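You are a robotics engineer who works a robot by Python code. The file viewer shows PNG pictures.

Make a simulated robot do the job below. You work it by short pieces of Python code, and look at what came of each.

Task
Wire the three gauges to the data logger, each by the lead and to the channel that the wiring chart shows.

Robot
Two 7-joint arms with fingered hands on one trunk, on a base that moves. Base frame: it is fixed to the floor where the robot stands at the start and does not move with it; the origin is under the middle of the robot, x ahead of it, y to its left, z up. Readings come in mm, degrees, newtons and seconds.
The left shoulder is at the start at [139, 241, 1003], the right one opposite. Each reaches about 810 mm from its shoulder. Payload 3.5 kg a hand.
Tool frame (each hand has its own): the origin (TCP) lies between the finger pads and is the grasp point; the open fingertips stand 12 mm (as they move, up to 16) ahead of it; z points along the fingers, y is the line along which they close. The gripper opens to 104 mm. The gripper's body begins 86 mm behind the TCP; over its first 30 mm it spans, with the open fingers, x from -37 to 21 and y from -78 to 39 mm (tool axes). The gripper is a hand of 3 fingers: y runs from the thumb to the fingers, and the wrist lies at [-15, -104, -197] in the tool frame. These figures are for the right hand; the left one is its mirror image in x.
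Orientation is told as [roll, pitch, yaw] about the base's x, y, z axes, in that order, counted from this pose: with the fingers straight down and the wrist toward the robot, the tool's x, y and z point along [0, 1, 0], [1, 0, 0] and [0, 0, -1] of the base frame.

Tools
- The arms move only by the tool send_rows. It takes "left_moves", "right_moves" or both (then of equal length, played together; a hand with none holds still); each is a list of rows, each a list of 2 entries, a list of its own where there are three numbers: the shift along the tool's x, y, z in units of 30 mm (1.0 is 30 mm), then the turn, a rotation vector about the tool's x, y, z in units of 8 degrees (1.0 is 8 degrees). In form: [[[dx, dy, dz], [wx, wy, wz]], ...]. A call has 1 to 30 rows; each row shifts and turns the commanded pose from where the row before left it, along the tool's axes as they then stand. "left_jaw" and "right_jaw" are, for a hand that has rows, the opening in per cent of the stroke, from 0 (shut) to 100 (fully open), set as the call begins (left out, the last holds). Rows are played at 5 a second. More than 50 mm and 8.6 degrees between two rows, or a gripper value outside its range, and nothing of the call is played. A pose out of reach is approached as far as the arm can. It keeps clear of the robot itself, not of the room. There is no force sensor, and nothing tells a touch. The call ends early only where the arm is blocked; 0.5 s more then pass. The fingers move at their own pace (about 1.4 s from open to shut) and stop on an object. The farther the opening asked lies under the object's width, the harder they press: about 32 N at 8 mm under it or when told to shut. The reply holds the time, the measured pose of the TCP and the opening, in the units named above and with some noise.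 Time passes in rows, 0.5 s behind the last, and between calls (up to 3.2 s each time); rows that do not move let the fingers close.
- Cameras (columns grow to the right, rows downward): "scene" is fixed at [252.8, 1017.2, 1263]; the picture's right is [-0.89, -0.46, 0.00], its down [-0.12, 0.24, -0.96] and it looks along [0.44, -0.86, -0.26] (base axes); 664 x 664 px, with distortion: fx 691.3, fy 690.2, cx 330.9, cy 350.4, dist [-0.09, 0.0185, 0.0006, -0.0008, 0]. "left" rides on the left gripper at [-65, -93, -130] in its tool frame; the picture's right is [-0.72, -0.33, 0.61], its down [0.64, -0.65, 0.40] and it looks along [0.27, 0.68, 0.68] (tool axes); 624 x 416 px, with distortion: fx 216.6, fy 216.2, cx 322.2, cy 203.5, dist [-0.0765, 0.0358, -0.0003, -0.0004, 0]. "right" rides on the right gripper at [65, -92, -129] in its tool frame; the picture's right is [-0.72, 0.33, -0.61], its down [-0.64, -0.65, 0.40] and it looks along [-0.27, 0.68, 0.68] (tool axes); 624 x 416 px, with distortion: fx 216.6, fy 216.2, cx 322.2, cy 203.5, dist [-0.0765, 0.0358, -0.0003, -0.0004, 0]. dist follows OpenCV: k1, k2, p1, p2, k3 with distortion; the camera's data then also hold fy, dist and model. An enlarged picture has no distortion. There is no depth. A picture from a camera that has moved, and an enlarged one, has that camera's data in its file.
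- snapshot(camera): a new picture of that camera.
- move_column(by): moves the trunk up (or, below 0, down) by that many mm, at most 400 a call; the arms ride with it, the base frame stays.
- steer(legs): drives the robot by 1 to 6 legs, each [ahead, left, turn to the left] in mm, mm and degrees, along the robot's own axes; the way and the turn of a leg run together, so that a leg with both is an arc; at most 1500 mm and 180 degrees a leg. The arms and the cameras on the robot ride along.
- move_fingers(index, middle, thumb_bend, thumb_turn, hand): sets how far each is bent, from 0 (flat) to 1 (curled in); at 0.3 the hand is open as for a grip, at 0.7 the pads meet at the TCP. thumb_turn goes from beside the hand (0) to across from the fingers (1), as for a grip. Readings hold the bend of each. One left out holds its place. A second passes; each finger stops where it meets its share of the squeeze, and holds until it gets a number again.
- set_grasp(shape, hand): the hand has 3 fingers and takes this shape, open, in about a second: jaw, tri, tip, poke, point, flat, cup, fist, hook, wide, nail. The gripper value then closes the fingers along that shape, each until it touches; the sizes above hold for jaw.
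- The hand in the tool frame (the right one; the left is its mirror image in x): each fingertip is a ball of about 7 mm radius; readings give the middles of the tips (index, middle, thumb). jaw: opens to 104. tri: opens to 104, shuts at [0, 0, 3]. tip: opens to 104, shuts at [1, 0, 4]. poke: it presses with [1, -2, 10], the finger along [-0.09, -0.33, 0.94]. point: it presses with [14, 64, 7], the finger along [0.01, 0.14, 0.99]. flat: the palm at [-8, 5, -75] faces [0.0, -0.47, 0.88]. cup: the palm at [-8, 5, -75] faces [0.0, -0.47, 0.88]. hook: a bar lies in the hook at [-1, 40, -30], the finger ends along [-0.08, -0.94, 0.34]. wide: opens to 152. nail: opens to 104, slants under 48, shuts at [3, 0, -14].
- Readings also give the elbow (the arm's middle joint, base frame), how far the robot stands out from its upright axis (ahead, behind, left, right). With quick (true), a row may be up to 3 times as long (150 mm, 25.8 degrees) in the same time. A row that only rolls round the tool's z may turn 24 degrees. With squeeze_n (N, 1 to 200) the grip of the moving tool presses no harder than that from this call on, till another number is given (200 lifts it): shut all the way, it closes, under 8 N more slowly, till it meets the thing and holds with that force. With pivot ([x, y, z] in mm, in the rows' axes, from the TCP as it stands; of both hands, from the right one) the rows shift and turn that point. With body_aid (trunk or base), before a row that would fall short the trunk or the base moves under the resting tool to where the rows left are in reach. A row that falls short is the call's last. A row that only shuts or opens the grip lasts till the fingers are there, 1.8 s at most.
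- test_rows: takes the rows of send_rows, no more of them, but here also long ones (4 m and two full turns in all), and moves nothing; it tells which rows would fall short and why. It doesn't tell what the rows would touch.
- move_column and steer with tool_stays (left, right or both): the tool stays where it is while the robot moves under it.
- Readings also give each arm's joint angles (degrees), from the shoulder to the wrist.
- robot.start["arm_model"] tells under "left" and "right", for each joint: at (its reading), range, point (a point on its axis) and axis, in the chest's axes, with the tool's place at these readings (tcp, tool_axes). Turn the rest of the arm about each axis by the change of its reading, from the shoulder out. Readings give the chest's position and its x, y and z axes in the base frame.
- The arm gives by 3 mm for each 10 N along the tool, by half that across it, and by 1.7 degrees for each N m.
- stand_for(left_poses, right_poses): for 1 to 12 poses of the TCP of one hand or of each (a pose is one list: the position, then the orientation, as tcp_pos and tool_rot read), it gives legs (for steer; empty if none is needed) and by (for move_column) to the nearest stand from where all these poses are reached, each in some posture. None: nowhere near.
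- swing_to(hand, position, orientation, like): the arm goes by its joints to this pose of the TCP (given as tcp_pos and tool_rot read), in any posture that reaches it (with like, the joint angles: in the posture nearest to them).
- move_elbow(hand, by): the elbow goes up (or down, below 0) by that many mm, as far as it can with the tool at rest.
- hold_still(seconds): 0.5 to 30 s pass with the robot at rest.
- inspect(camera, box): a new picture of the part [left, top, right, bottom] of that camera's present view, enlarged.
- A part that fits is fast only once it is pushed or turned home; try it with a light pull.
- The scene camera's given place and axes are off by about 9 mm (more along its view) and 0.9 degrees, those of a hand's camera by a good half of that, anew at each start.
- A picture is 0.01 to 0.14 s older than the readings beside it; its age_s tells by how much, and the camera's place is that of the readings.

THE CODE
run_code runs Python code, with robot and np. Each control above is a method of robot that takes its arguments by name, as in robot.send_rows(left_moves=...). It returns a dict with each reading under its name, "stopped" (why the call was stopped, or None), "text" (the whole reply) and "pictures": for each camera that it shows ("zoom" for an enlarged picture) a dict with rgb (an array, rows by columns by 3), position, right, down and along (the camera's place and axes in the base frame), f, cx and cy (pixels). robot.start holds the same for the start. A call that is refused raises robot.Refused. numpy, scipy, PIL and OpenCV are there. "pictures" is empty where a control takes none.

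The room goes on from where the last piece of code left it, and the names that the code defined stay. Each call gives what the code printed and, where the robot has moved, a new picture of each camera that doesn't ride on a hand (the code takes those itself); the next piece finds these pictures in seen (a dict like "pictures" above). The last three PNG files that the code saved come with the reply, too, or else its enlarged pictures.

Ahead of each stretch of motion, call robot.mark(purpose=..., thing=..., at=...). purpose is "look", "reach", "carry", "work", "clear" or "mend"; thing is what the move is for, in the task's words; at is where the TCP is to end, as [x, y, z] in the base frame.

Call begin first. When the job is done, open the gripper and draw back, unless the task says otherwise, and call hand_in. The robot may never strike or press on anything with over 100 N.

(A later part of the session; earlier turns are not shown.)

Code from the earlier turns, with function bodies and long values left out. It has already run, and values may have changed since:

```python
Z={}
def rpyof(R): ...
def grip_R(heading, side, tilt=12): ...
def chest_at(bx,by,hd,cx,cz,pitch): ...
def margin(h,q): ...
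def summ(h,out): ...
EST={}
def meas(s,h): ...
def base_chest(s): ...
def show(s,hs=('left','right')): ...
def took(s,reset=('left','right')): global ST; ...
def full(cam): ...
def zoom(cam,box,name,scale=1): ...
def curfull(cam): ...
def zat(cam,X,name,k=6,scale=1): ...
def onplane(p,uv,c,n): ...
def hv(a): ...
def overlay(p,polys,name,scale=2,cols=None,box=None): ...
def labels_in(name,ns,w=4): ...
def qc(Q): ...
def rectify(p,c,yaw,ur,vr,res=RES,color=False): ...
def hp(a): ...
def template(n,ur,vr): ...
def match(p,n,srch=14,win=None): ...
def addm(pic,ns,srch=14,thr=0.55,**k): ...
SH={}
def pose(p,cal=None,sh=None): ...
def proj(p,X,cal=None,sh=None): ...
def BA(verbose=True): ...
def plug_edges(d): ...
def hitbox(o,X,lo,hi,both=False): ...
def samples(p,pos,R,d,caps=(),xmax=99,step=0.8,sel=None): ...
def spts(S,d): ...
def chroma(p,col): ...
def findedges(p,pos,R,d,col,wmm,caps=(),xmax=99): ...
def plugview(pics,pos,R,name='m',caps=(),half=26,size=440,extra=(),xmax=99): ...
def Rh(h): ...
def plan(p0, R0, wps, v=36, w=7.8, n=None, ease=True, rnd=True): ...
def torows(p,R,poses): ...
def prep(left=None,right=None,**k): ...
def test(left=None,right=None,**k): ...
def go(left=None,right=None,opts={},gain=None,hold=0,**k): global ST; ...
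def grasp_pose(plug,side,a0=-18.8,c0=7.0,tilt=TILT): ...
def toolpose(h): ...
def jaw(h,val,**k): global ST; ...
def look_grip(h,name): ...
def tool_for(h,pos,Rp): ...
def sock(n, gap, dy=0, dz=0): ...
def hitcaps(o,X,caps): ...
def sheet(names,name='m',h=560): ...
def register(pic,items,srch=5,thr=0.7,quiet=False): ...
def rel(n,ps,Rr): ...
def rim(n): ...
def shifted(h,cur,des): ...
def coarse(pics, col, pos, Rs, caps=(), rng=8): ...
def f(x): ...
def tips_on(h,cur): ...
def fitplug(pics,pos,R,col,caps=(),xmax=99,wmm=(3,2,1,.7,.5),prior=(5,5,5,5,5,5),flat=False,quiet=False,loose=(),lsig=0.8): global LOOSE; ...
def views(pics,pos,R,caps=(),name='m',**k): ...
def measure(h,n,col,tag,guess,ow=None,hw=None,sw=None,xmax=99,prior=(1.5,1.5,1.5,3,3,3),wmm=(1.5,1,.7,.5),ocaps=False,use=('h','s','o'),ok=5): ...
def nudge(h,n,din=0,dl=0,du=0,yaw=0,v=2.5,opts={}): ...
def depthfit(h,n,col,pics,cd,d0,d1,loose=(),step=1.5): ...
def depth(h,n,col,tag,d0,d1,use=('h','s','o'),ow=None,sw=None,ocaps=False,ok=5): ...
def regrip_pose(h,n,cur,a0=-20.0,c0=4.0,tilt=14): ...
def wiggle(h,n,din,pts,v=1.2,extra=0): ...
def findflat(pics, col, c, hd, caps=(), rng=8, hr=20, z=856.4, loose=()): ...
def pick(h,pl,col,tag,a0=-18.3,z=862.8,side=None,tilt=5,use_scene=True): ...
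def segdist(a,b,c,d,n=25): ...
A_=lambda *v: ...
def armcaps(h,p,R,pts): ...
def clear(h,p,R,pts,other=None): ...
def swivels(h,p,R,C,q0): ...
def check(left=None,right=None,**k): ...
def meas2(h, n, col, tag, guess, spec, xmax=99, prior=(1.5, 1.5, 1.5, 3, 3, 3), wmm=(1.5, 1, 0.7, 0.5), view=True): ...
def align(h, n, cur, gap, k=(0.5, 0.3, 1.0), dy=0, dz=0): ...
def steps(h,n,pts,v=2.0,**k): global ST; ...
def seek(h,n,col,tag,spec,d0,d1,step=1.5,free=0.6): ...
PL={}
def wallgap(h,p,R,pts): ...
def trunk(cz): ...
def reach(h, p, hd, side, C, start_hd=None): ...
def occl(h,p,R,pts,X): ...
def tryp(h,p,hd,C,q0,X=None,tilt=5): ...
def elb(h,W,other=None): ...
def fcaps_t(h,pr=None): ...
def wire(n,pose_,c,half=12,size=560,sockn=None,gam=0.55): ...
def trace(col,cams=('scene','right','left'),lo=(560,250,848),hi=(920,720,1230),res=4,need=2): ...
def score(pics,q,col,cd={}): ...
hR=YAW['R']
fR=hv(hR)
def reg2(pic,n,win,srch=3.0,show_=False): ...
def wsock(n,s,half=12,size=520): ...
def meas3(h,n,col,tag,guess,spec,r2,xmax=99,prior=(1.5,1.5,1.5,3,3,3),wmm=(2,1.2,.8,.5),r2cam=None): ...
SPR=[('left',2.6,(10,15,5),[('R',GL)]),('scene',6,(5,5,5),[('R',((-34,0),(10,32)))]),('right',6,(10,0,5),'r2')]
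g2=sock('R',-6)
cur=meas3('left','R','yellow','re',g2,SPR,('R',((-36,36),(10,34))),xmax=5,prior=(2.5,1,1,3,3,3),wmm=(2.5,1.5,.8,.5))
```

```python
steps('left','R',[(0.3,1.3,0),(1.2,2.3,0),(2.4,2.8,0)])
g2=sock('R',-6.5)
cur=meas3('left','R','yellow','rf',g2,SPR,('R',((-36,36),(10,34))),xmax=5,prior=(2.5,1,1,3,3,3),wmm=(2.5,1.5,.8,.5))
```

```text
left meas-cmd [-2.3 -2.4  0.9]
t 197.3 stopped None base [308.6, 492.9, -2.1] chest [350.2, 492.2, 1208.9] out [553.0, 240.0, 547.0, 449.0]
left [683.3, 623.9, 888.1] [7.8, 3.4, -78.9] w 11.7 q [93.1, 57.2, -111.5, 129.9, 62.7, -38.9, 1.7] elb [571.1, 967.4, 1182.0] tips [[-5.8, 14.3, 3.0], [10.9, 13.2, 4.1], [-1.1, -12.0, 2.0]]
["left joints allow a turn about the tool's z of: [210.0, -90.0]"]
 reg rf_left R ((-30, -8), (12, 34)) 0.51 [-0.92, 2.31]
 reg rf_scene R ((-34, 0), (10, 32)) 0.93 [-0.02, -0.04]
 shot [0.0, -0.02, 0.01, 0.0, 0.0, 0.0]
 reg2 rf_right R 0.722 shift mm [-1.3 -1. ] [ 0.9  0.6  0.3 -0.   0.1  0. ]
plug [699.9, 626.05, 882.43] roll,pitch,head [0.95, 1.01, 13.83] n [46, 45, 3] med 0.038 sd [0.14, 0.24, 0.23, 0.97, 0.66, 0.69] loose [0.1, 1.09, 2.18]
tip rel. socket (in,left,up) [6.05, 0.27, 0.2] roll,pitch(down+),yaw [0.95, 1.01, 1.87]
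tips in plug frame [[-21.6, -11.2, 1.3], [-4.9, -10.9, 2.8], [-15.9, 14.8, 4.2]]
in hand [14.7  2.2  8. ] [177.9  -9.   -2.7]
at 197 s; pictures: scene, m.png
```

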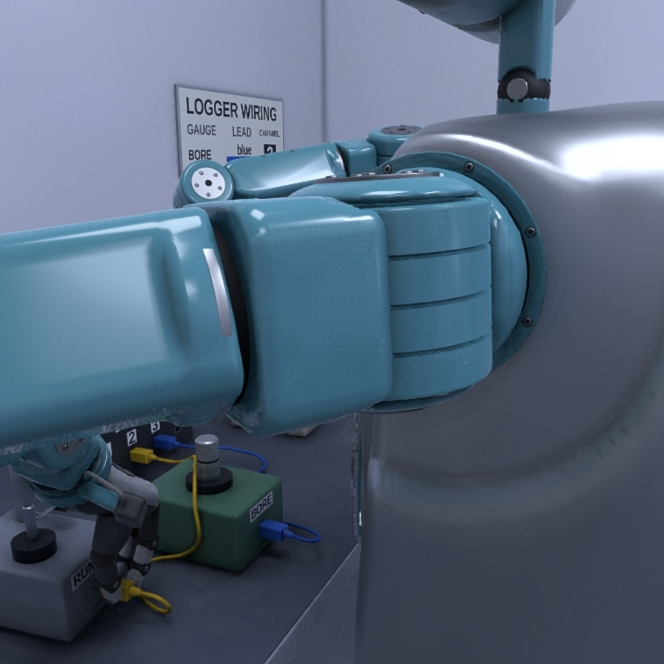

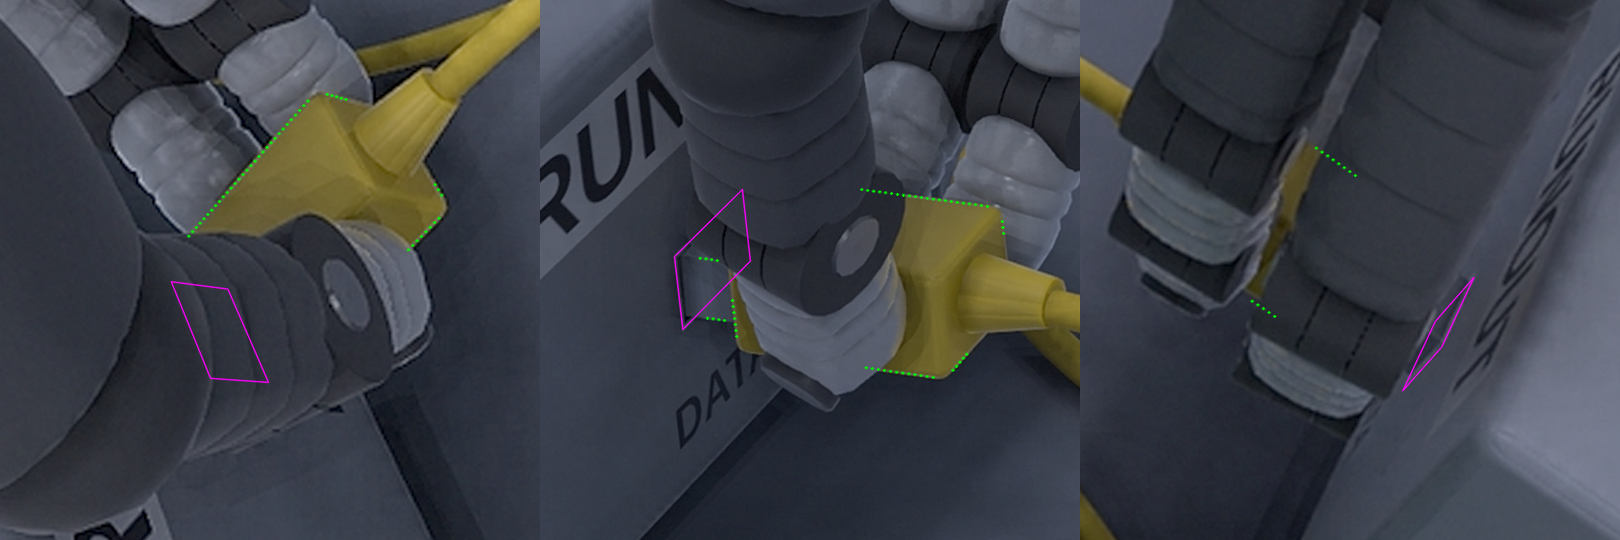

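```python
steps('left','R',[(-2.4,-2.2,0)])
c_=(sock('R',-6.05,0.1,0)[0],Rh(hR))
gp,gR=regrip_pose('left','R',c_,a0=-20.5,c0=4.2,tilt=13); print(gp,np.round(gp-EST['left'][0],1))
p,R=EST['left']
r=go(left=[(p+(gp-p)*0.02,R,0.05),(gp,gR)],v=3.5,w=2.5,opts=dict(left_jaw=25),ease=False,rnd=False)
cur=meas3('left','R','yellow','rg',c_,SPR,('R',((-36,36),(10,34))),xmax=6,prior=(2.5,1,1,3,3,3),wmm=(2.5,1.5,.8,.5))
```

```text
left meas-cmd [-0.3 -1.8  0.8]
t 197.9 stopped None base [308.6, 493.0, -2.1] chest [350.6, 492.8, 1208.9] out [553.0, 240.0, 546.0, 449.0]
left [683.4, 621.8, 888.0] [7.9, 3.4, -78.7] w 11.7 q [92.8, 56.8, -111.3, 130.0, 61.7, -39.4, 2.8] elb [571.2, 963.5, 1180.7] tips [[-5.8, 14.3, 3.0], [10.9, 13.2, 4.1], [-1.1, -12.0, 2.0]]
["left joints allow a turn about the tool's z of: [210.0, -90.0]"]
[679.8 622.1 886.2] [-3.9 -1.6 -1. ]
left meas-cmd [ 1.4 -1.4  1.6] [ 0.  -0.1 -0. ]
t 200.0 stopped None base [308.6, 492.9, -2.1] chest [350.7, 492.9, 1208.9] out [553.0, 240.0, 555.0, 449.0]
left [681.2, 620.7, 887.8] [12.9, 0.0, -78.0] w 24.9 q [88.2, 60.1, -109.5, 134.0, 48.2, -38.1, 9.0] elb [561.7, 972.6, 1170.9] tips [[-6.1, 19.7, 4.3], [11.3, 19.9, 3.8], [-0.1, -20.7, 2.9]]
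["left joints allow a turn about the tool's z of: [250.0, -40.0]"]
 reg rg_left R ((-30, -8), (12, 34)) 0.0 None
 reg rg_scene R ((-34, 0), (10, 32)) 0.94 [-0.05, 0.04]
 shot [0.02, 0.0, 0.0, -0.0, 0.0, -0.0]
 reg2 rg_right R 0.799 shift mm [-0.6  0.2] [ 0.5 -0.2  0.   0.   0.   0. ]
plug [699.77, 626.91, 882.43] roll,pitch,head [1.71, 0.19, 11.56] n [59, 34, 15] med 0.021 sd [0.16, 0.11, 0.1, 0.86, 0.41, 0.36] loose [1.11, -0.98, 2.08]
tip rel. socket (in,left,up) [6.1, 0.61, 0.39] roll,pitch(down+),yaw [1.71, 0.19, -0.4]
tips in plug frame [[-24.3, -21.5, 0.1], [-7.5, -21.5, 4.6], [-19.1, 19.0, 1.6]]
in hand [17.8 -1.6  9.3] [-178.4  -13.1    0.4]
at 200 s; pictures: scene, m.png
```

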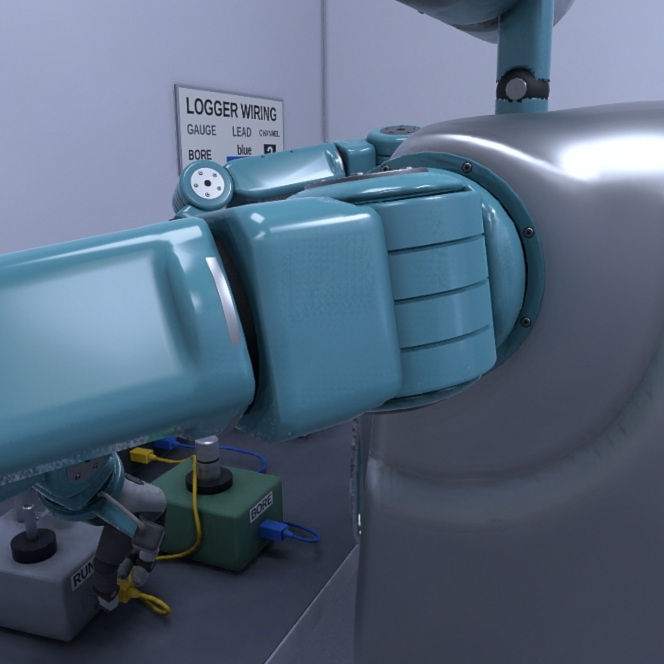

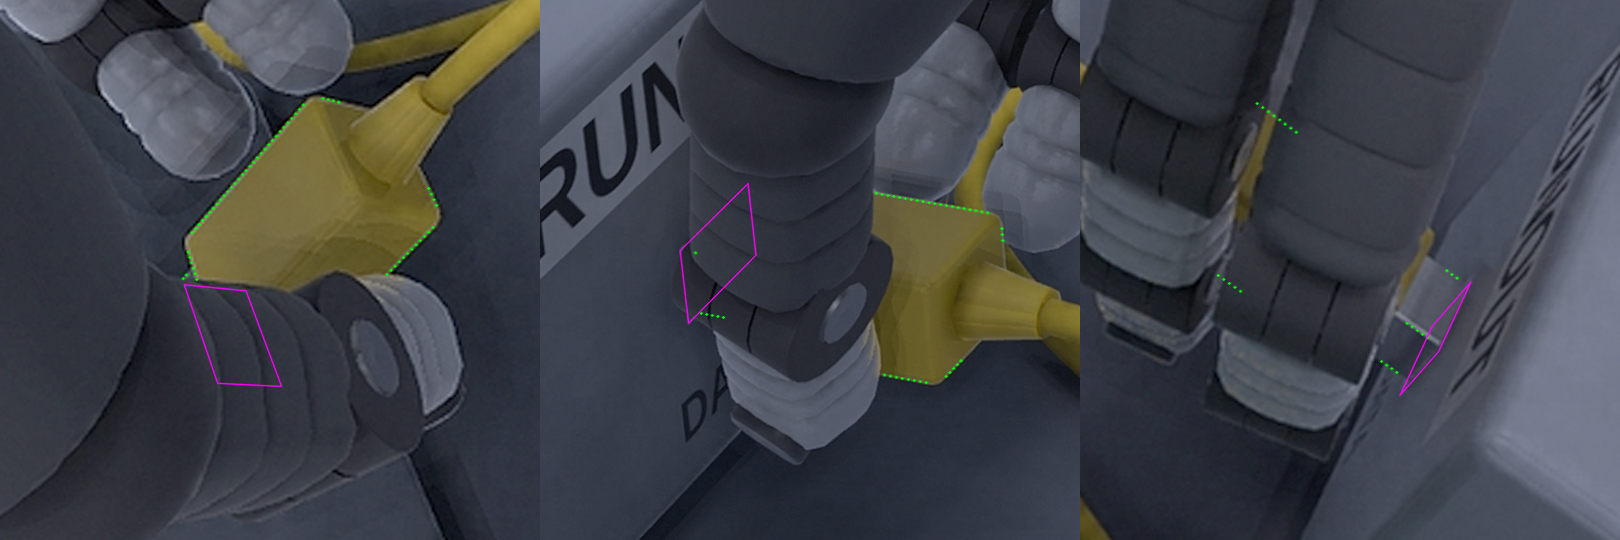

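```python
steps('left','R',[(-1.8,1.2,-2.0)])
jaw('left',7)
steps('left','R',[(1.8,0.4,0),(3.8,1.2,0),(5.8,2.1,0),(7.8,2.9,0),(9.8,3.5,0),(11.8,3.9,0)])
SPRb=[('left',2.6,(10,15,5),[]),('scene',6,(5,5,5),[('R',((-34,-14),(10,32)))]),('right',6,(10,0,5),[])]
cur=seek('left','R','yellow','rh',SPRb,7,13.1,free=0.5)
```

```text
left meas-cmd [ 1.4 -0.5  0.1]
t 200.5 stopped None base [308.6, 492.9, -2.1] chest [349.7, 492.0, 1209.2] out [554.0, 240.0, 556.0, 449.0]
left [679.2, 622.4, 884.3] [12.9, 0.0, -78.0] w 24.9 q [87.6, 60.4, -109.6, 134.1, 47.4, -37.8, 9.1] elb [556.7, 974.4, 1163.7] tips [[-6.1, 19.7, 4.3], [11.3, 19.9, 3.8], [-0.1, -20.7, 2.9]]
["left joints allow a turn about the tool's z of: [250.0, -40.0]"]
t 201.8 stopped None base [308.6, 492.9, -2.1] chest [349.9, 492.0, 1209.2] out [554.0, 240.0, 556.0, 449.0]
left [679.6, 622.5, 884.2] [12.9, 0.0, -78.0] w 11.6 q [87.6, 60.4, -109.6, 134.0, 47.4, -37.8, 9.0] elb [556.7, 974.4, 1163.7] tips [[-6.8, 11.1, 4.1], [11.9, 11.5, 4.2], [0.0, -13.9, 3.5]]
["left joints allow a turn about the tool's z of: [250.0, -40.0]"]
left meas-cmd [-7.5 -4.7  1.7]
t 203.4 stopped None base [308.5, 492.9, -2.1] chest [349.4, 491.6, 1208.0] out [553.0, 240.0, 556.0, 450.0]
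left [681.0, 624.4, 885.9] [12.2, -0.5, -78.5] w 11.8 q [88.7, 60.7, -110.3, 132.7, 50.8, -36.1, 6.0] elb [556.3, 975.3, 1172.0] tips [[-6.0, 12.0, 4.0], [10.0, 13.1, 3.9], [-0.1, -13.1, 2.2]]
["left joints allow a turn about the tool's z of: [240.0, -90.0]"]
plug [702.58, 626.74, 882.01] roll,pitch,head [-0.98, 1.77, 9.31] n [42, 30, 3] med 0.019 sd [0.35, 0.33, 0.27, 0.98, 0.76, 0.73] loose [0.32, 0.35, 0.2, 0.02, -0.17, -0.22]
tip rel. socket (in,left,up) [8.8, -0.65, -0.39] roll,pitch(down+),yaw [-0.98, 1.77, -2.65]
gap body-face 4.3 loose ['rh_left', 'rh_right']
tips in plug frame [[-22.6, -10.1, -2.9], [-7.0, -10.6, 1.0], [-18.2, 15.2, 0.4]]
in hand [17.   2.8  6.8] [179.  -14.    2.2]
at 203 s; pictures: scene, m.png
```

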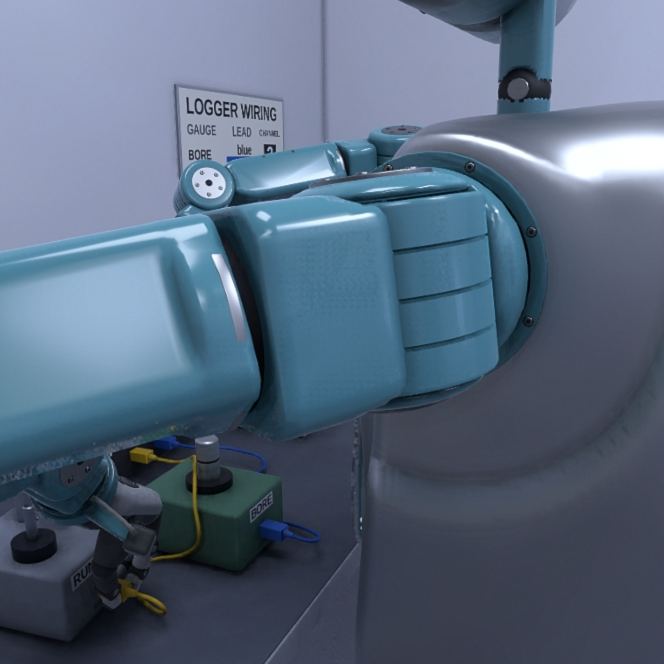

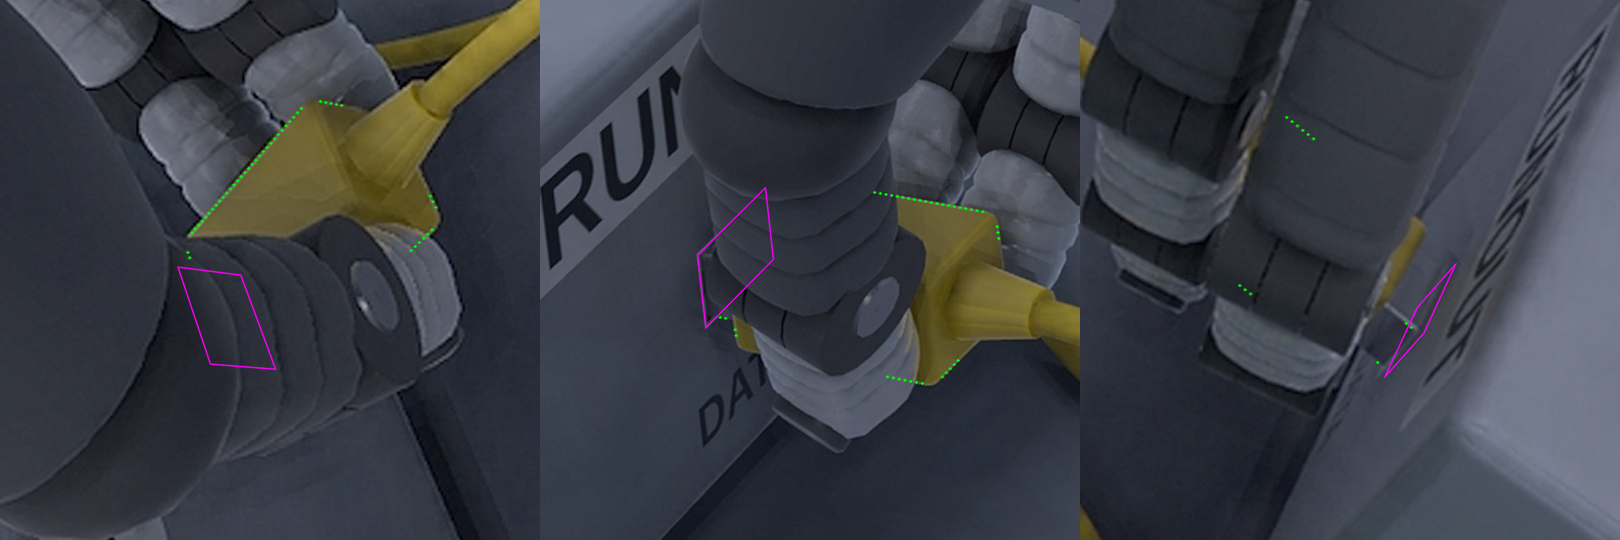

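```python
print(match(Z['rh_scene'],'R',5,((-34,-14),(10,32)))[1:])
steps('left','R',[(0.3,-0.9,-0.5),(1.0,-1.6,-0.9),(2.0,-1.6,-0.9)])
cur=seek('left','R','yellow','ri',SPRb,7,13.1,free=0.5)
print(match(Z['ri_scene'],'R',5,((-34,-14),(10,32)))[1:])
```

```text
(np.float32(0.99097276), (np.float64(-0.0), np.float64(0.01)))
left meas-cmd [-6.  -3.7  0.6]
t 204.5 stopped None base [308.6, 492.9, -2.1] chest [349.2, 492.1, 1208.0] out [552.0, 240.0, 555.0, 449.0]
left [684.8, 624.3, 883.9] [12.3, -0.2, -78.3] w 11.2 q [88.6, 60.2, -110.2, 132.2, 50.9, -36.3, 6.2] elb [559.5, 972.9, 1171.7] tips [[-6.8, 12.0, 4.1], [10.0, 13.1, 3.9], [-1.8, -13.5, 2.7]]
["left joints allow a turn about the tool's z of: [240.0, -90.0]"]
plug [703.11, 627.24, 882.03] roll,pitch,head [-0.14, -0.46, 10.93] n [43, 32, 0] med 0.016 sd [0.34, 0.38, 0.31, 1.02, 0.77, 0.71] loose [-0.19, -0.43, 0.82, 0.0, 0.0, 0.0]
tip rel. socket (in,left,up) [9.44, 0.1, 0.13] roll,pitch(down+),yaw [-0.14, -0.46, -1.03]
gap body-face 3.66 loose ['ri_left', 'ri_right']
tips in plug frame [[-22.0, -10.9, -3.2], [-5.6, -11.7, 0.4], [-17.7, 14.7, -0.9]]
in hand [15.5  1.4  5.5] [179.9 -11.8   0.8]
(np.float32(0.9908332), (np.float64(-0.0), np.float64(0.01)))
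at 205 s; pictures: scene, m.png
```

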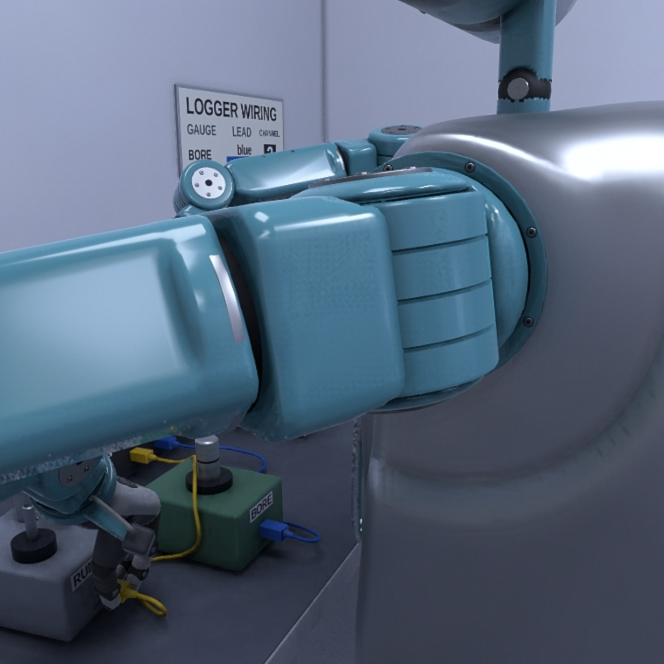

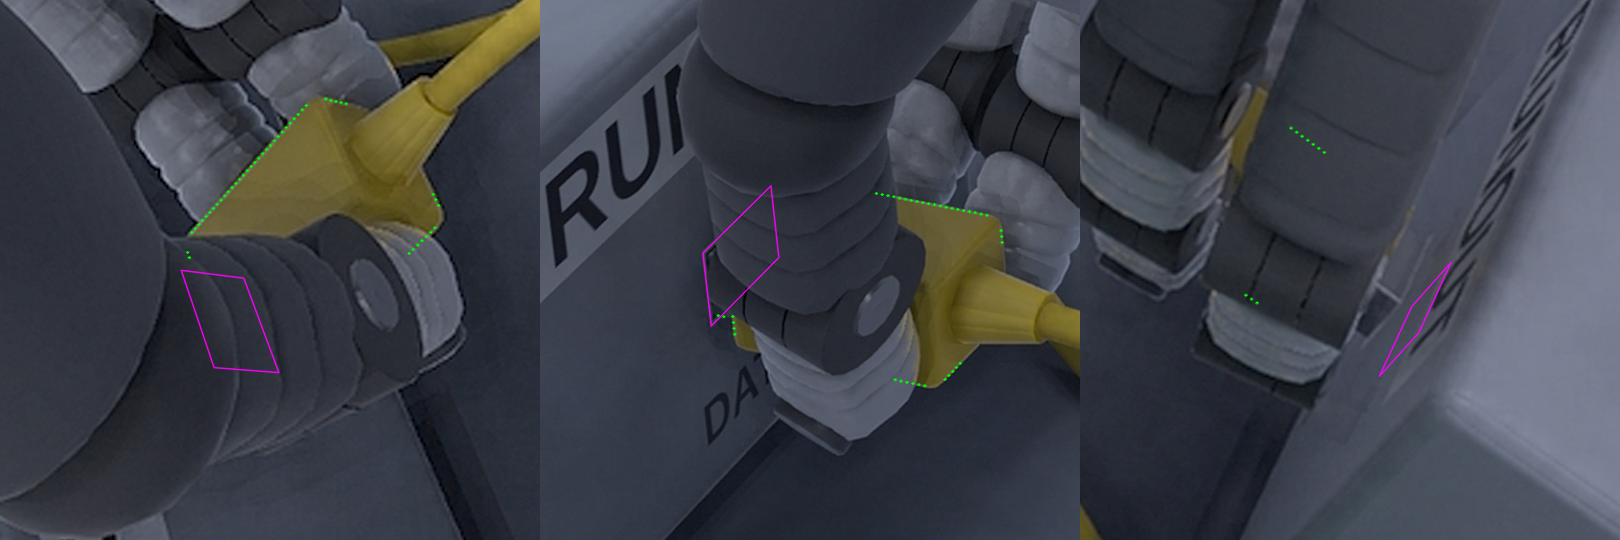

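```python
print('scene shift',np.round(SH[Z['ri_scene']['shot']],2))
steps('left','R',[(-3,-1.0,0),(-5.8,-2.0,0)])
c_=(sock('R',-9.4,0.1,0)[0],Rh(hR))
gp,gR=regrip_pose('left','R',c_,a0=-24.0-1.2,c0=3.2,tilt=13); gp=gp+0.8*hv(hR+90); print(gp,np.round(gp-EST['left'][0],1))
p,R=EST['left']
r=go(left=[(p+(gp-p)*0.02,R,0.07),(gp,gR)],v=3.5,w=2.5,opts=dict(left_jaw=23),ease=False,rnd=False)
SPR[1]=('scene',6,(5,5,5),[('R',((-34,-14),(10,32)))])
cur=meas3('left','R','yellow','rj',c_,SPR,('R',((-36,36),(10,34))),xmax=3,prior=(2.5,1,1,3,3,3),wmm=(2.5,1.5,.8,.5))
```

```text
scene shift [ 0.  0.  0. -0.  0. -0.]
left meas-cmd [ 0.3 -1.2  0.7]
t 205.2 stopped None base [308.7, 493.0, -2.1] chest [350.0, 492.2, 1209.8] out [554.0, 240.0, 555.0, 449.0]
left [685.8, 623.6, 884.0] [12.7, -0.2, -78.0] w 11.2 q [88.1, 60.1, -109.6, 132.7, 49.3, -37.0, 7.4] elb [558.3, 975.3, 1171.6] tips [[-6.8, 12.0, 4.1], [10.0, 13.1, 3.9], [-0.9, -14.5, 2.3]]
["left joints allow a turn about the tool's z of: [240.0, -90.0]"]
[678.3 622.6 885.2] [-7.2 -2.2  1.9]
left meas-cmd [ 0.6 -0.9  0.2] [-0.1 -0.2 -0.1]
t 207.5 stopped None base [308.6, 492.9, -2.1] chest [349.9, 492.3, 1209.9] out [554.0, 240.0, 556.0, 449.0]
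left [678.9, 621.7, 885.4] [12.8, -0.1, -78.0] w 23.0 q [87.4, 60.4, -109.1, 134.4, 47.5, -38.3, 9.1] elb [556.4, 975.1, 1167.6] tips [[-5.8, 19.2, 4.5], [10.6, 18.7, 3.5], [-0.1, -19.6, 2.8]]
["left joints allow a turn about the tool's z of: [250.0, -30.0]"]
 reg rj_left R ((-30, -8), (12, 34)) 0.21 [0.01, 0.4]
 reg rj_scene R ((-34, -14), (10, 32)) 0.99 [-0.03, 0.03]
 shot [0.01, 0.0, 0.0, -0.0, 0.0, -0.0]
 reg2 rj_right R 0.844 shift mm [-0.3 -1.2] [ 0.2  0.8  0.2 -0.   0.  -0. ]
plug [704.86, 627.66, 882.09] roll,pitch,head [0.63, 0.57, 10.54] n [43, 34, 47] med 0.041 sd [0.05, 0.09, 0.09, 0.95, 0.36, 0.38] loose [-0.05, -0.51, 0.68]
tip rel. socket (in,left,up) [11.24, 0.06, -0.04] roll,pitch(down+),yaw [0.63, 0.57, -1.42]
tips in plug frame [[-31.0, -20.0, -2.2], [-15.3, -19.1, 2.6], [-26.8, 18.9, 0.3]]
in hand [25.4 -0.   9.4] [-179.6  -13.4    1.5]
at 207 s; pictures: scene, m.png
```

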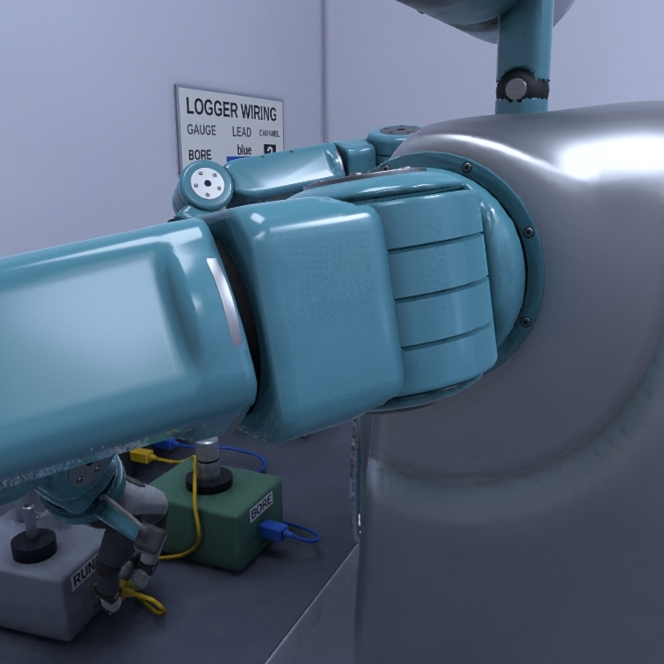

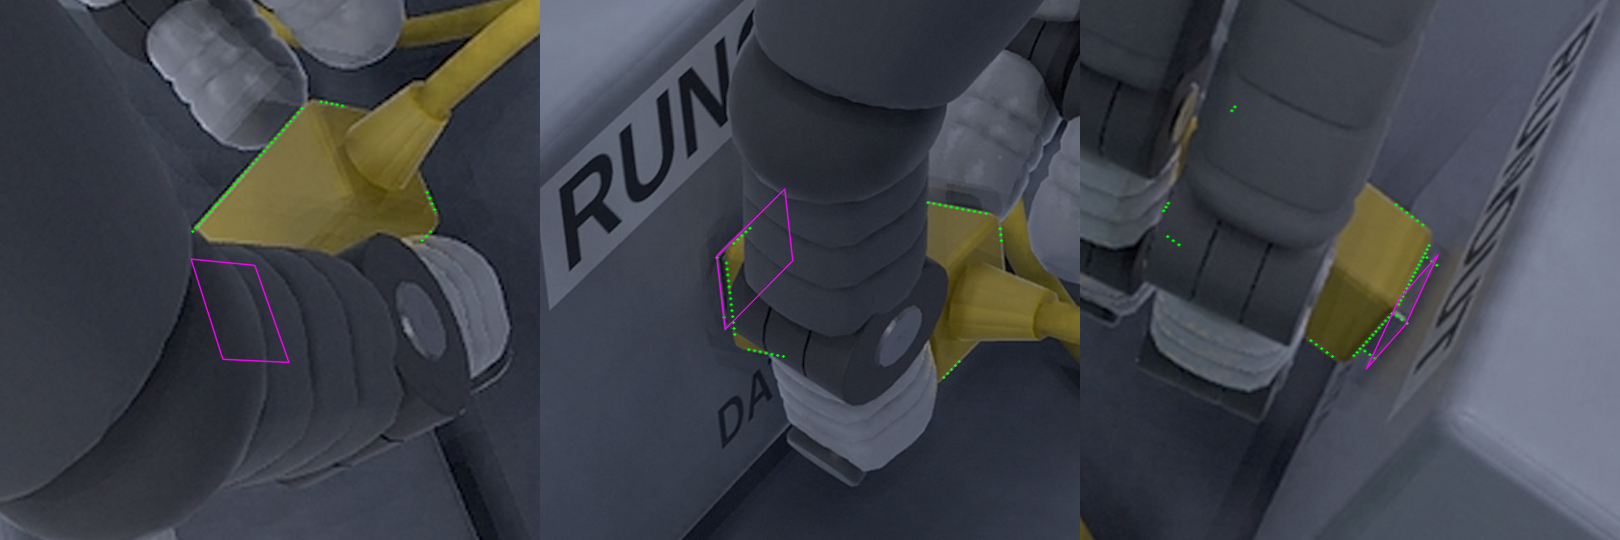

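```python
steps('left','R',[(4.0,0,0)])
jaw('left',7)
steps('left','R',[(2.0,0.5,0),(4.0,1.1,-0.2),(6.0,1.7,-0.5),(7.8,2.2,-0.7)])
cur=meas3('left','R','yellow','rk',sock('R',-12.3),SPR,('R',((-36,36),(10,34))),xmax=1,prior=(2.5,1,1,3,3,3),wmm=(2,1.3,.8,.5))
```

```text
left meas-cmd [-1.1 -1.2  0.5]
t 207.9 stopped None base [308.6, 492.9, -2.1] chest [350.0, 492.2, 1209.9] out [554.0, 240.0, 555.0, 449.0]
left [681.1, 622.2, 885.7] [12.8, -0.1, -78.0] w 23.0 q [87.8, 60.3, -109.2, 133.5, 48.6, -37.8, 8.1] elb [557.2, 975.9, 1170.7] tips [[-5.8, 19.2, 4.5], [10.6, 18.7, 3.5], [-0.1, -19.6, 2.8]]
["left joints allow a turn about the tool's z of: [240.0, -40.0]"]
t 209.2 stopped None base [308.6, 492.9, -2.1] chest [350.0, 492.3, 1209.9] out [554.0, 240.0, 556.0, 449.0]
left [681.1, 622.4, 885.5] [12.8, -0.1, -77.9] w 11.3 q [87.7, 60.3, -109.2, 133.5, 48.6, -37.8, 8.2] elb [557.2, 975.9, 1170.7] tips [[-5.5, 11.2, 3.7], [10.9, 11.7, 2.9], [0.3, -13.5, 2.0]]
["left joints allow a turn about the tool's z of: [240.0, -40.0]"]
left meas-cmd [-4.7 -3.4  1.5]
t 210.3 stopped None base [308.5, 492.9, -2.1] chest [349.8, 491.6, 1208.3] out [553.0, 240.0, 555.0, 449.0]
left [684.7, 623.8, 886.0] [12.5, -0.3, -78.3] w 11.9 q [88.4, 60.4, -109.6, 132.6, 50.8, -36.8, 6.3] elb [560.6, 974.0, 1169.4] tips [[-7.5, 11.4, 4.8], [11.4, 11.5, 4.1], [-3.0, -14.1, 1.4]]
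["left joints allow a turn about the tool's z of: [240.0, -90.0]"]
 reg rk_left R ((-30, -8), (12, 34)) 0.3 [-0.98, 1.82]
 reg rk_scene R ((-34, -14), (10, 32)) 0.99 [-0.02, 0.02]
 shot [0.01, 0.0, 0.0, -0.0, 0.0, -0.0]
 reg2 rk_right R 0.793 shift mm [-0.9 -0.5] [ 0.6  0.3  0.2 -0.   0.   0. ]
plug [705.14, 627.75, 882.33] roll,pitch,head [-1.09, 1.64, 10.69] n [36, 33, 1] med 0.018 sd [0.17, 0.3, 0.29, 1.16, 0.64, 0.62] loose [1.89, 0.24, 0.21]
tip rel. socket (in,left,up) [11.52, 0.12, -0.04] roll,pitch(down+),yaw [-1.09, 1.64, -1.27]
tips in plug frame [[-24.5, -10.8, -3.7], [-6.3, -10.6, 1.6], [-21.4, 14.7, 1.0]]
in hand [17.3  1.   7.4] [179.  -14.1   1. ]
at 210 s; pictures: scene, m.png
```

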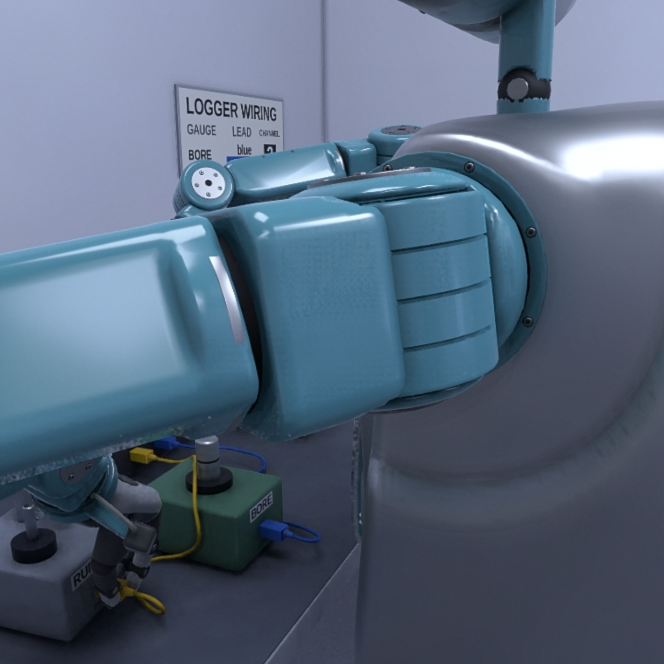

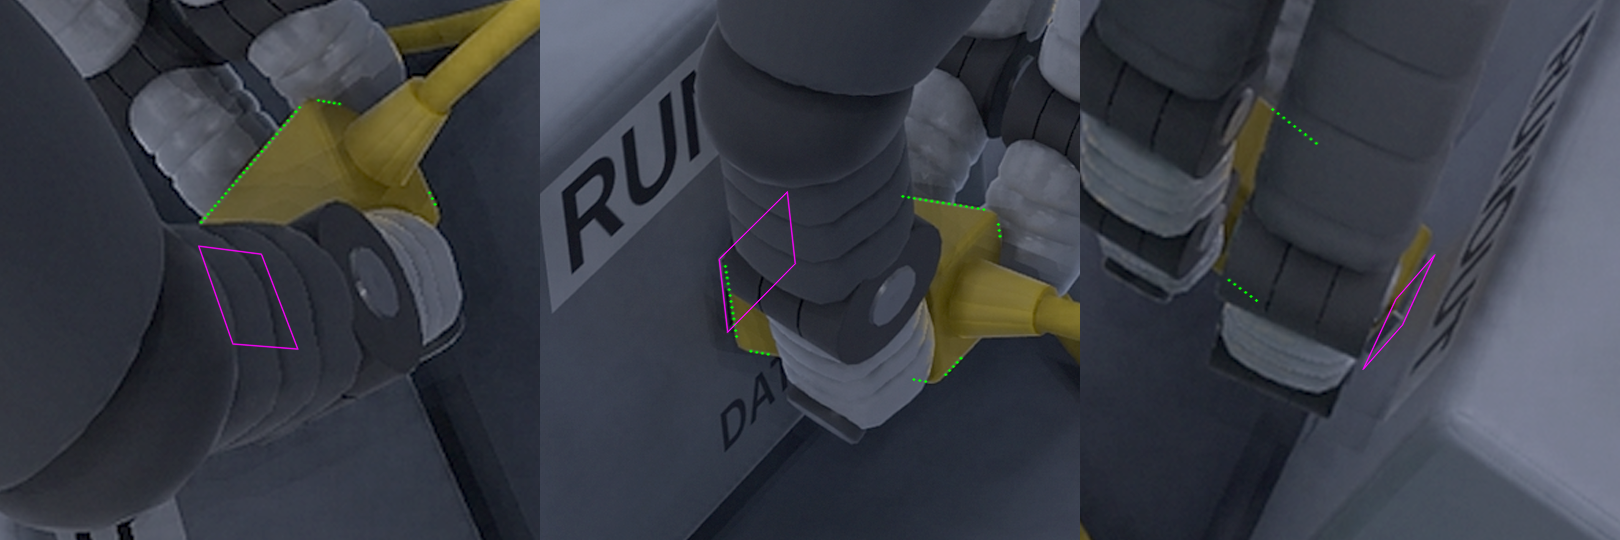

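```python
steps('left','R',[(0.4,-1.2,-0.5),(0.9,-2.4,-0.9),(1.3,-1.6,-0.9)])
cur=meas3('left','R','yellow','rl',sock('R',-12.3),SPR,('R',((-36,36),(10,34))),xmax=1,prior=(2.5,1,1,3,3,3),wmm=(2,1.3,.8,.5))
```

```text
left meas-cmd [-5.8 -3.1  1.9]
t 211.1 stopped None base [308.6, 493.0, -2.1] chest [349.6, 491.9, 1208.3] out [552.0, 240.0, 554.0, 449.0]
left [685.2, 622.8, 885.5] [12.4, -0.2, -78.3] w 11.8 q [88.3, 59.9, -109.5, 132.1, 50.9, -36.7, 6.3] elb [558.4, 971.4, 1167.9] tips [[-7.3, 11.5, 3.8], [11.6, 11.5, 3.3], [-3.0, -14.1, 1.4]]
["left joints allow a turn about the tool's z of: [240.0, -90.0]"]
 reg rl_left R ((-30, -8), (12, 34)) 0.3 [-0.38, 3.03]
 reg rl_scene R ((-34, -14), (10, 32)) 0.99 [-0.02, 0.02]
 shot [0.01, 0.0, 0.0, -0.0, 0.0, -0.0]
 reg2 rl_right R 0.803 shift mm [-1.2 -0.3] [ 0.9  0.2  0.2 -0.   0.   0. ]
plug [706.61, 627.96, 882.17] roll,pitch,head [-0.27, 0.18, 12.14] n [35, 34, 4] med 0.015 sd [0.12, 0.25, 0.25, 1.18, 0.62, 0.65] loose [1.2, 0.14, 2.28]
tip rel. socket (in,left,up) [13.02, 0.35, 0.13] roll,pitch(down+),yaw [-0.27, 0.18, 0.19]
tips in plug frame [[-25.4, -11.6, -2.2], [-7.0, -11.8, 2.4], [-21.5, 14.0, 1.2]]
in hand [17.8 -0.3  7.2] [-180.   -12.6   -0.5]
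at 211 s; pictures: scene, m.png
```

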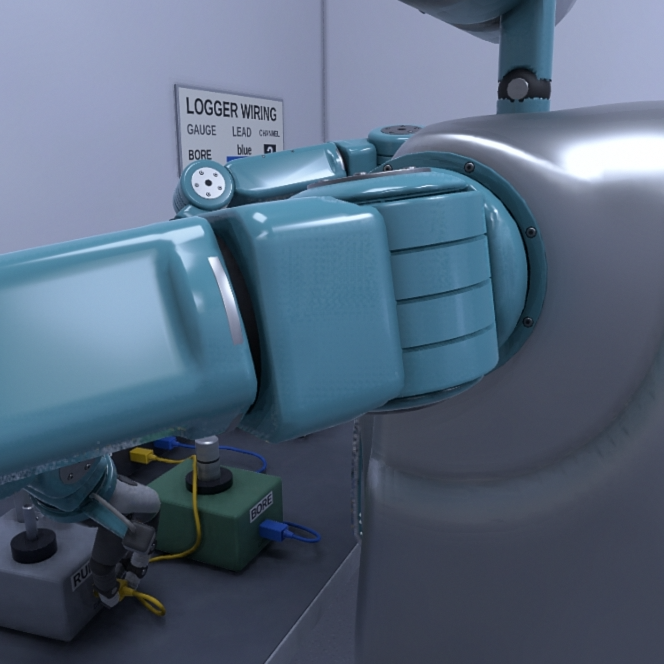

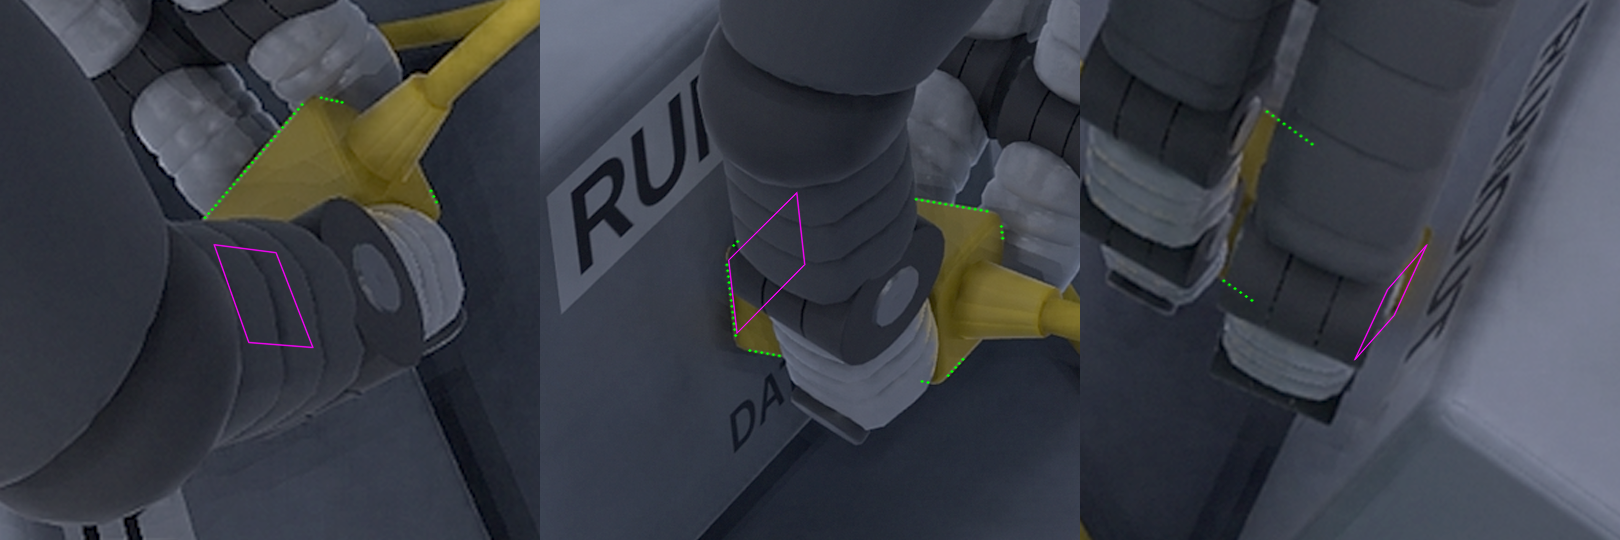

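```python
steps('left','R',[(-2.8,-0.6,0.2),(-5.6,-1.2,0.4),(-8.2,-1.6,0.6)])
cur=meas3('left','R','yellow','rm',sock('R',-12.8),SPR,('R',((-36,36),(10,34))),xmax=1,prior=(2.5,1,1,3,3,3),wmm=(2,1.3,.8,.5))
gF=grasp_pose(PL['rF'],1,a0=-18.3,tilt=5); gN=grasp_pose(PL['rN'],-1,a0=-18.3,tilt=5); print(gF[0],gN[0],rpyof(gN[1]))
for bx,by in((305,-310),(305,-270),(305,-230),(280,-270)):
    C=chest_at(bx,by,-2,44,1208,7.15); print(bx,by)
    print(tryp('right',gF[0],98.7,C,[88,0,-105,48,118,-100,-148]))
    print(tryp('right',(800,-500,950),25,C,[96,26,-98,66,130,-84,-103]))
    print(tryp('left',gN[0],4,C,[90,20,-90,70,100,-60,40]))
```

```text
left meas-cmd [1.2 0.2 0.8]
t 212.2 stopped None base [308.7, 492.9, -2.1] chest [350.1, 492.4, 1209.4] out [554.0, 240.0, 555.0, 449.0]
left [684.5, 622.8, 885.0] [12.9, -0.2, -77.8] w 11.3 q [87.5, 60.1, -108.9, 133.2, 48.8, -37.8, 7.9] elb [556.3, 973.6, 1165.8] tips [[-4.9, 10.5, 3.5], [11.6, 11.5, 3.3], [0.1, -13.9, 2.8]]
["left joints allow a turn about the tool's z of: [240.0, -50.0]"]
 reg rm_left R ((-30, -8), (12, 34)) 0.37 [-1.04, 1.42]
 reg rm_scene R ((-34, -14), (10, 32)) 0.99 [-0.03, 0.02]
 shot [0.01, 0.0, 0.0, -0.0, 0.0, -0.0]
 reg2 rm_right R 0.831 shift mm [-2.1 -0.9] [ 1.5  0.5  0.4 -0.   0.1  0. ]
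plug [706.63, 628.16, 882.41] roll,pitch,head [-0.31, -0.48, 12.48] n [33, 43, 30] med 0.04 sd [0.06, 0.2, 0.2, 1.1, 0.53, 0.56] loose [1.24, 0.35, 0.32]
tip rel. socket (in,left,up) [13.08, 0.63, 0.52] roll,pitch(down+),yaw [-0.31, -0.48, 0.52]
tips in plug frame [[-27.0, -10.7, -1.6], [-10.9, -11.8, 2.2], [-22.1, 13.7, 0.2]]
in hand [21.7 -0.4  7.8] [180.  -12.4  -0.3]
[ 713.6 -368.7  864. ] [ 861.8 -419.9  863.9] [  5.    0.  -86.9]
305 -310
r [714, -369, 864] hd98 e0 m15 q[82, 7, -94, 66, 109, -100, -132] elb[651, -572, 1124] clr(133, 'cam', 'board5')
r [800, -500, 950] hd25 e0 m31 q[79, 39, -71, 78, 110, -84, -83] elb[597, -729, 1135] clr(133, 'thumb', 'board3')
l [862, -420, 864] hd4 e0 m21 q[73, -2, -73, 48, 82, -55, -45] elb[654, -121, 1092] clr(32, 'fing', 'board5')
305 -270
r [714, -369, 864] hd98 e0 m16 q[83, 14, -95, 72, 110, -99, -134] elb[648, -568, 1128] clr(133, 'cam', 'board5')
r [800, -500, 950] hd25 e0 m29 q[79, 43, -71, 76, 112, -86, -88] elb[585, -705, 1140] clr(133, 'thumb', 'board3')
l [862, -420, 864] hd4 e0 m10 q[75, -13, -73, 34, 84, -54, -50] elb[645, -133, 1106] clr(32, 'fing', 'board5')
305 -230
r [714, -369, 864] hd98 e0 m16 q[83, 20, -96, 76, 109, -99, -136] elb[641, -561, 1133] clr(133, 'cam', 'board5')
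r [800, -500, 950] hd25 e0 m26 q[79, 46, -71, 73, 114, -89, -94] elb[575, -678, 1145] clr(133, 'thumb', 'board3')
l [862, -420, 864] hd4 e16 m0 q[77, -23, -68, 17, 83, -53, -57] elb[626, -143, 1122] clr(32, 'fing', 'board5')
280 -270
r [714, -369, 864] hd98 e0 m13 q[83, 10, -95, 62, 109, -102, -139] elb[626, -548, 1129] clr(133, 'cam', 'board5')
r [800, -500, 950] hd25 e0 m26 q[81, 38, -71, 66, 111, -89, -92] elb[577, -684, 1142] clr(133, 'thumb', 'board3')
l [862, -420, 864] hd4 e18 m8 q[76, -15, -71, 26, 86, -54, -56] elb[617, -146, 1112] clr(32, 'fing', 'board5')
at 212 s; pictures: scene, m.png
```

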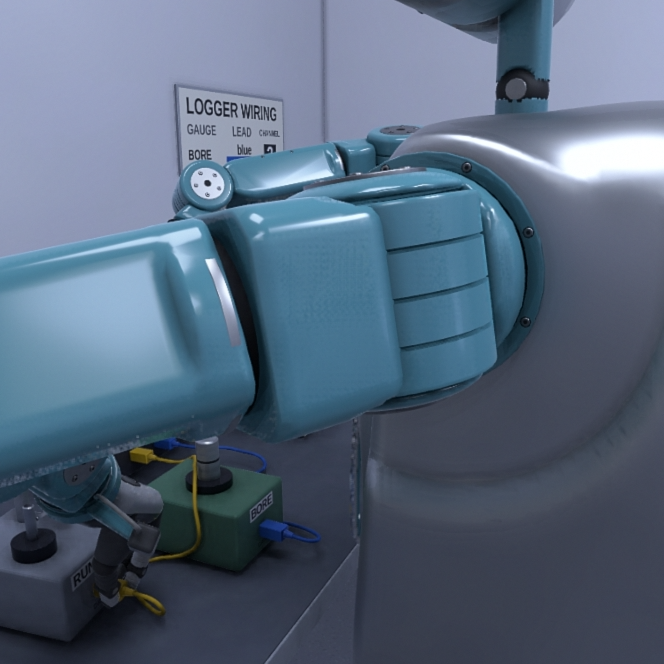

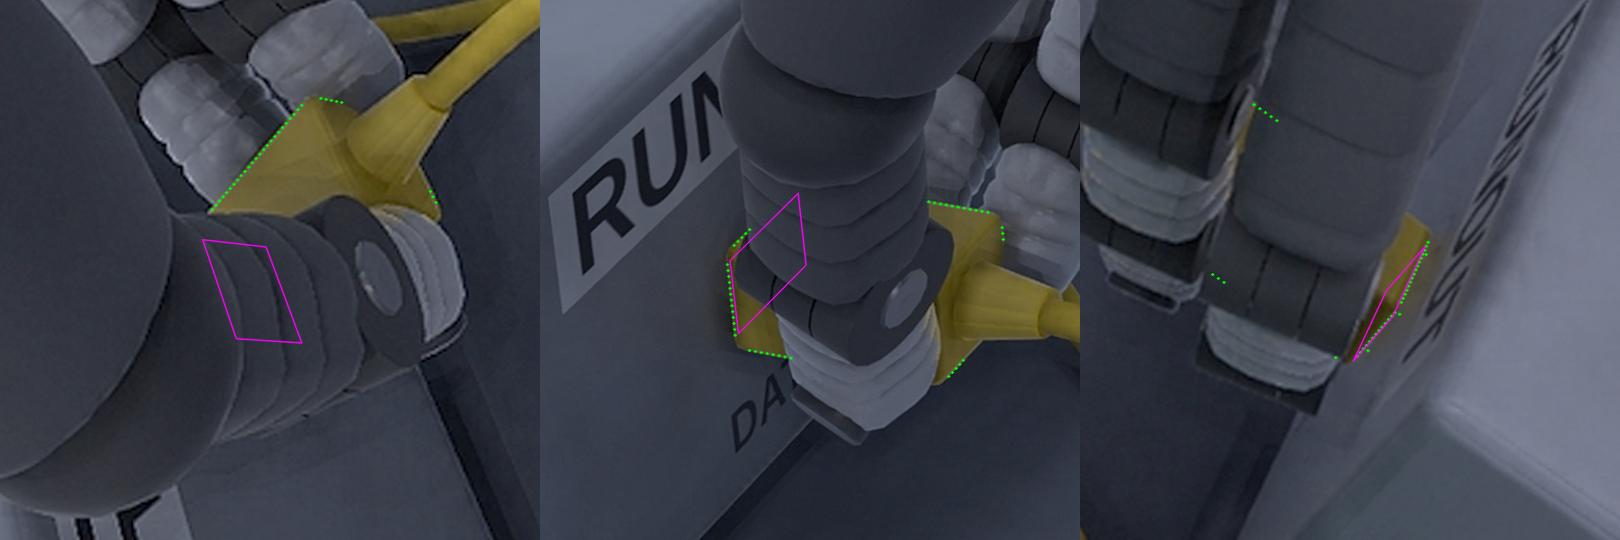

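```python
C=chest_at(310,-305,-2,44,1208,7.15)
for pp,hd in(((760,-480,1010),50),((750,-470,1000),60),((770,-470,1000),55),((760,-460,1000),45)): print(tryp('right',pp,hd,C,[96,26,-98,66,130,-84,-103]))
p,R=EST['right']; pl,Rl=EST['left']
WLl=[(pl+[-0.2,0,0],Rl,0.07),(pl+[-8,-2,35],Rl,16),(np.array([680,615,1020.]),grip_R(10,-1,8)),(np.array([775,625,1128.]),grip_R(5,-1,5))]
WRr=[(np.array([760,400,1090.]),grip_R(45,1,3)),(np.array([712,425,1115.]),grip_R(92,1,5))]
print(check(left=WLl,right=WRr,v=36))
```

```text
r [760, -480, 1010] hd50 e0 m20 q[91, 37, -79, 83, 121, -95, -95] elb[616, -716, 1181] clr(192, 'thumb', 'board5')
r [750, -470, 1000] hd60 e0 m18 q[92, 34, -83, 82, 122, -97, -102] elb[625, -703, 1184] clr(190, 'thumb', 'board5')
r [770, -470, 1000] hd55 e0 m18 q[91, 33, -81, 77, 121, -97, -101] elb[628, -696, 1181] clr(175, 'thumb', 'board5')
r [760, -460, 1000] hd45 e0 m24 q[88, 36, -77, 85, 119, -91, -89] elb[617, -712, 1169] clr(185, 'thumb', 'board5')
{'left': (30, 'fing', 'Rframe', 6), 'right': (88, 'fing', 'Bpost', 0), 'both': (106, 'fing', 'wrist', 13)}
left err 0.0 marg 6 elbz 1159 j4min 104 [105.  50. -77. 104. 113. -72. -29.] elbow [ 598.2  938.3 1241.5]
right err 0.0 marg 1 elbz 1234 j4min 73 [ 106.   12.  -82.   73.  132. -114. -112.] elbow [ 656.2  204.5 1254.8]
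rows 14 every row is in reach
left 
True
at 212 s; pictures: scene
```

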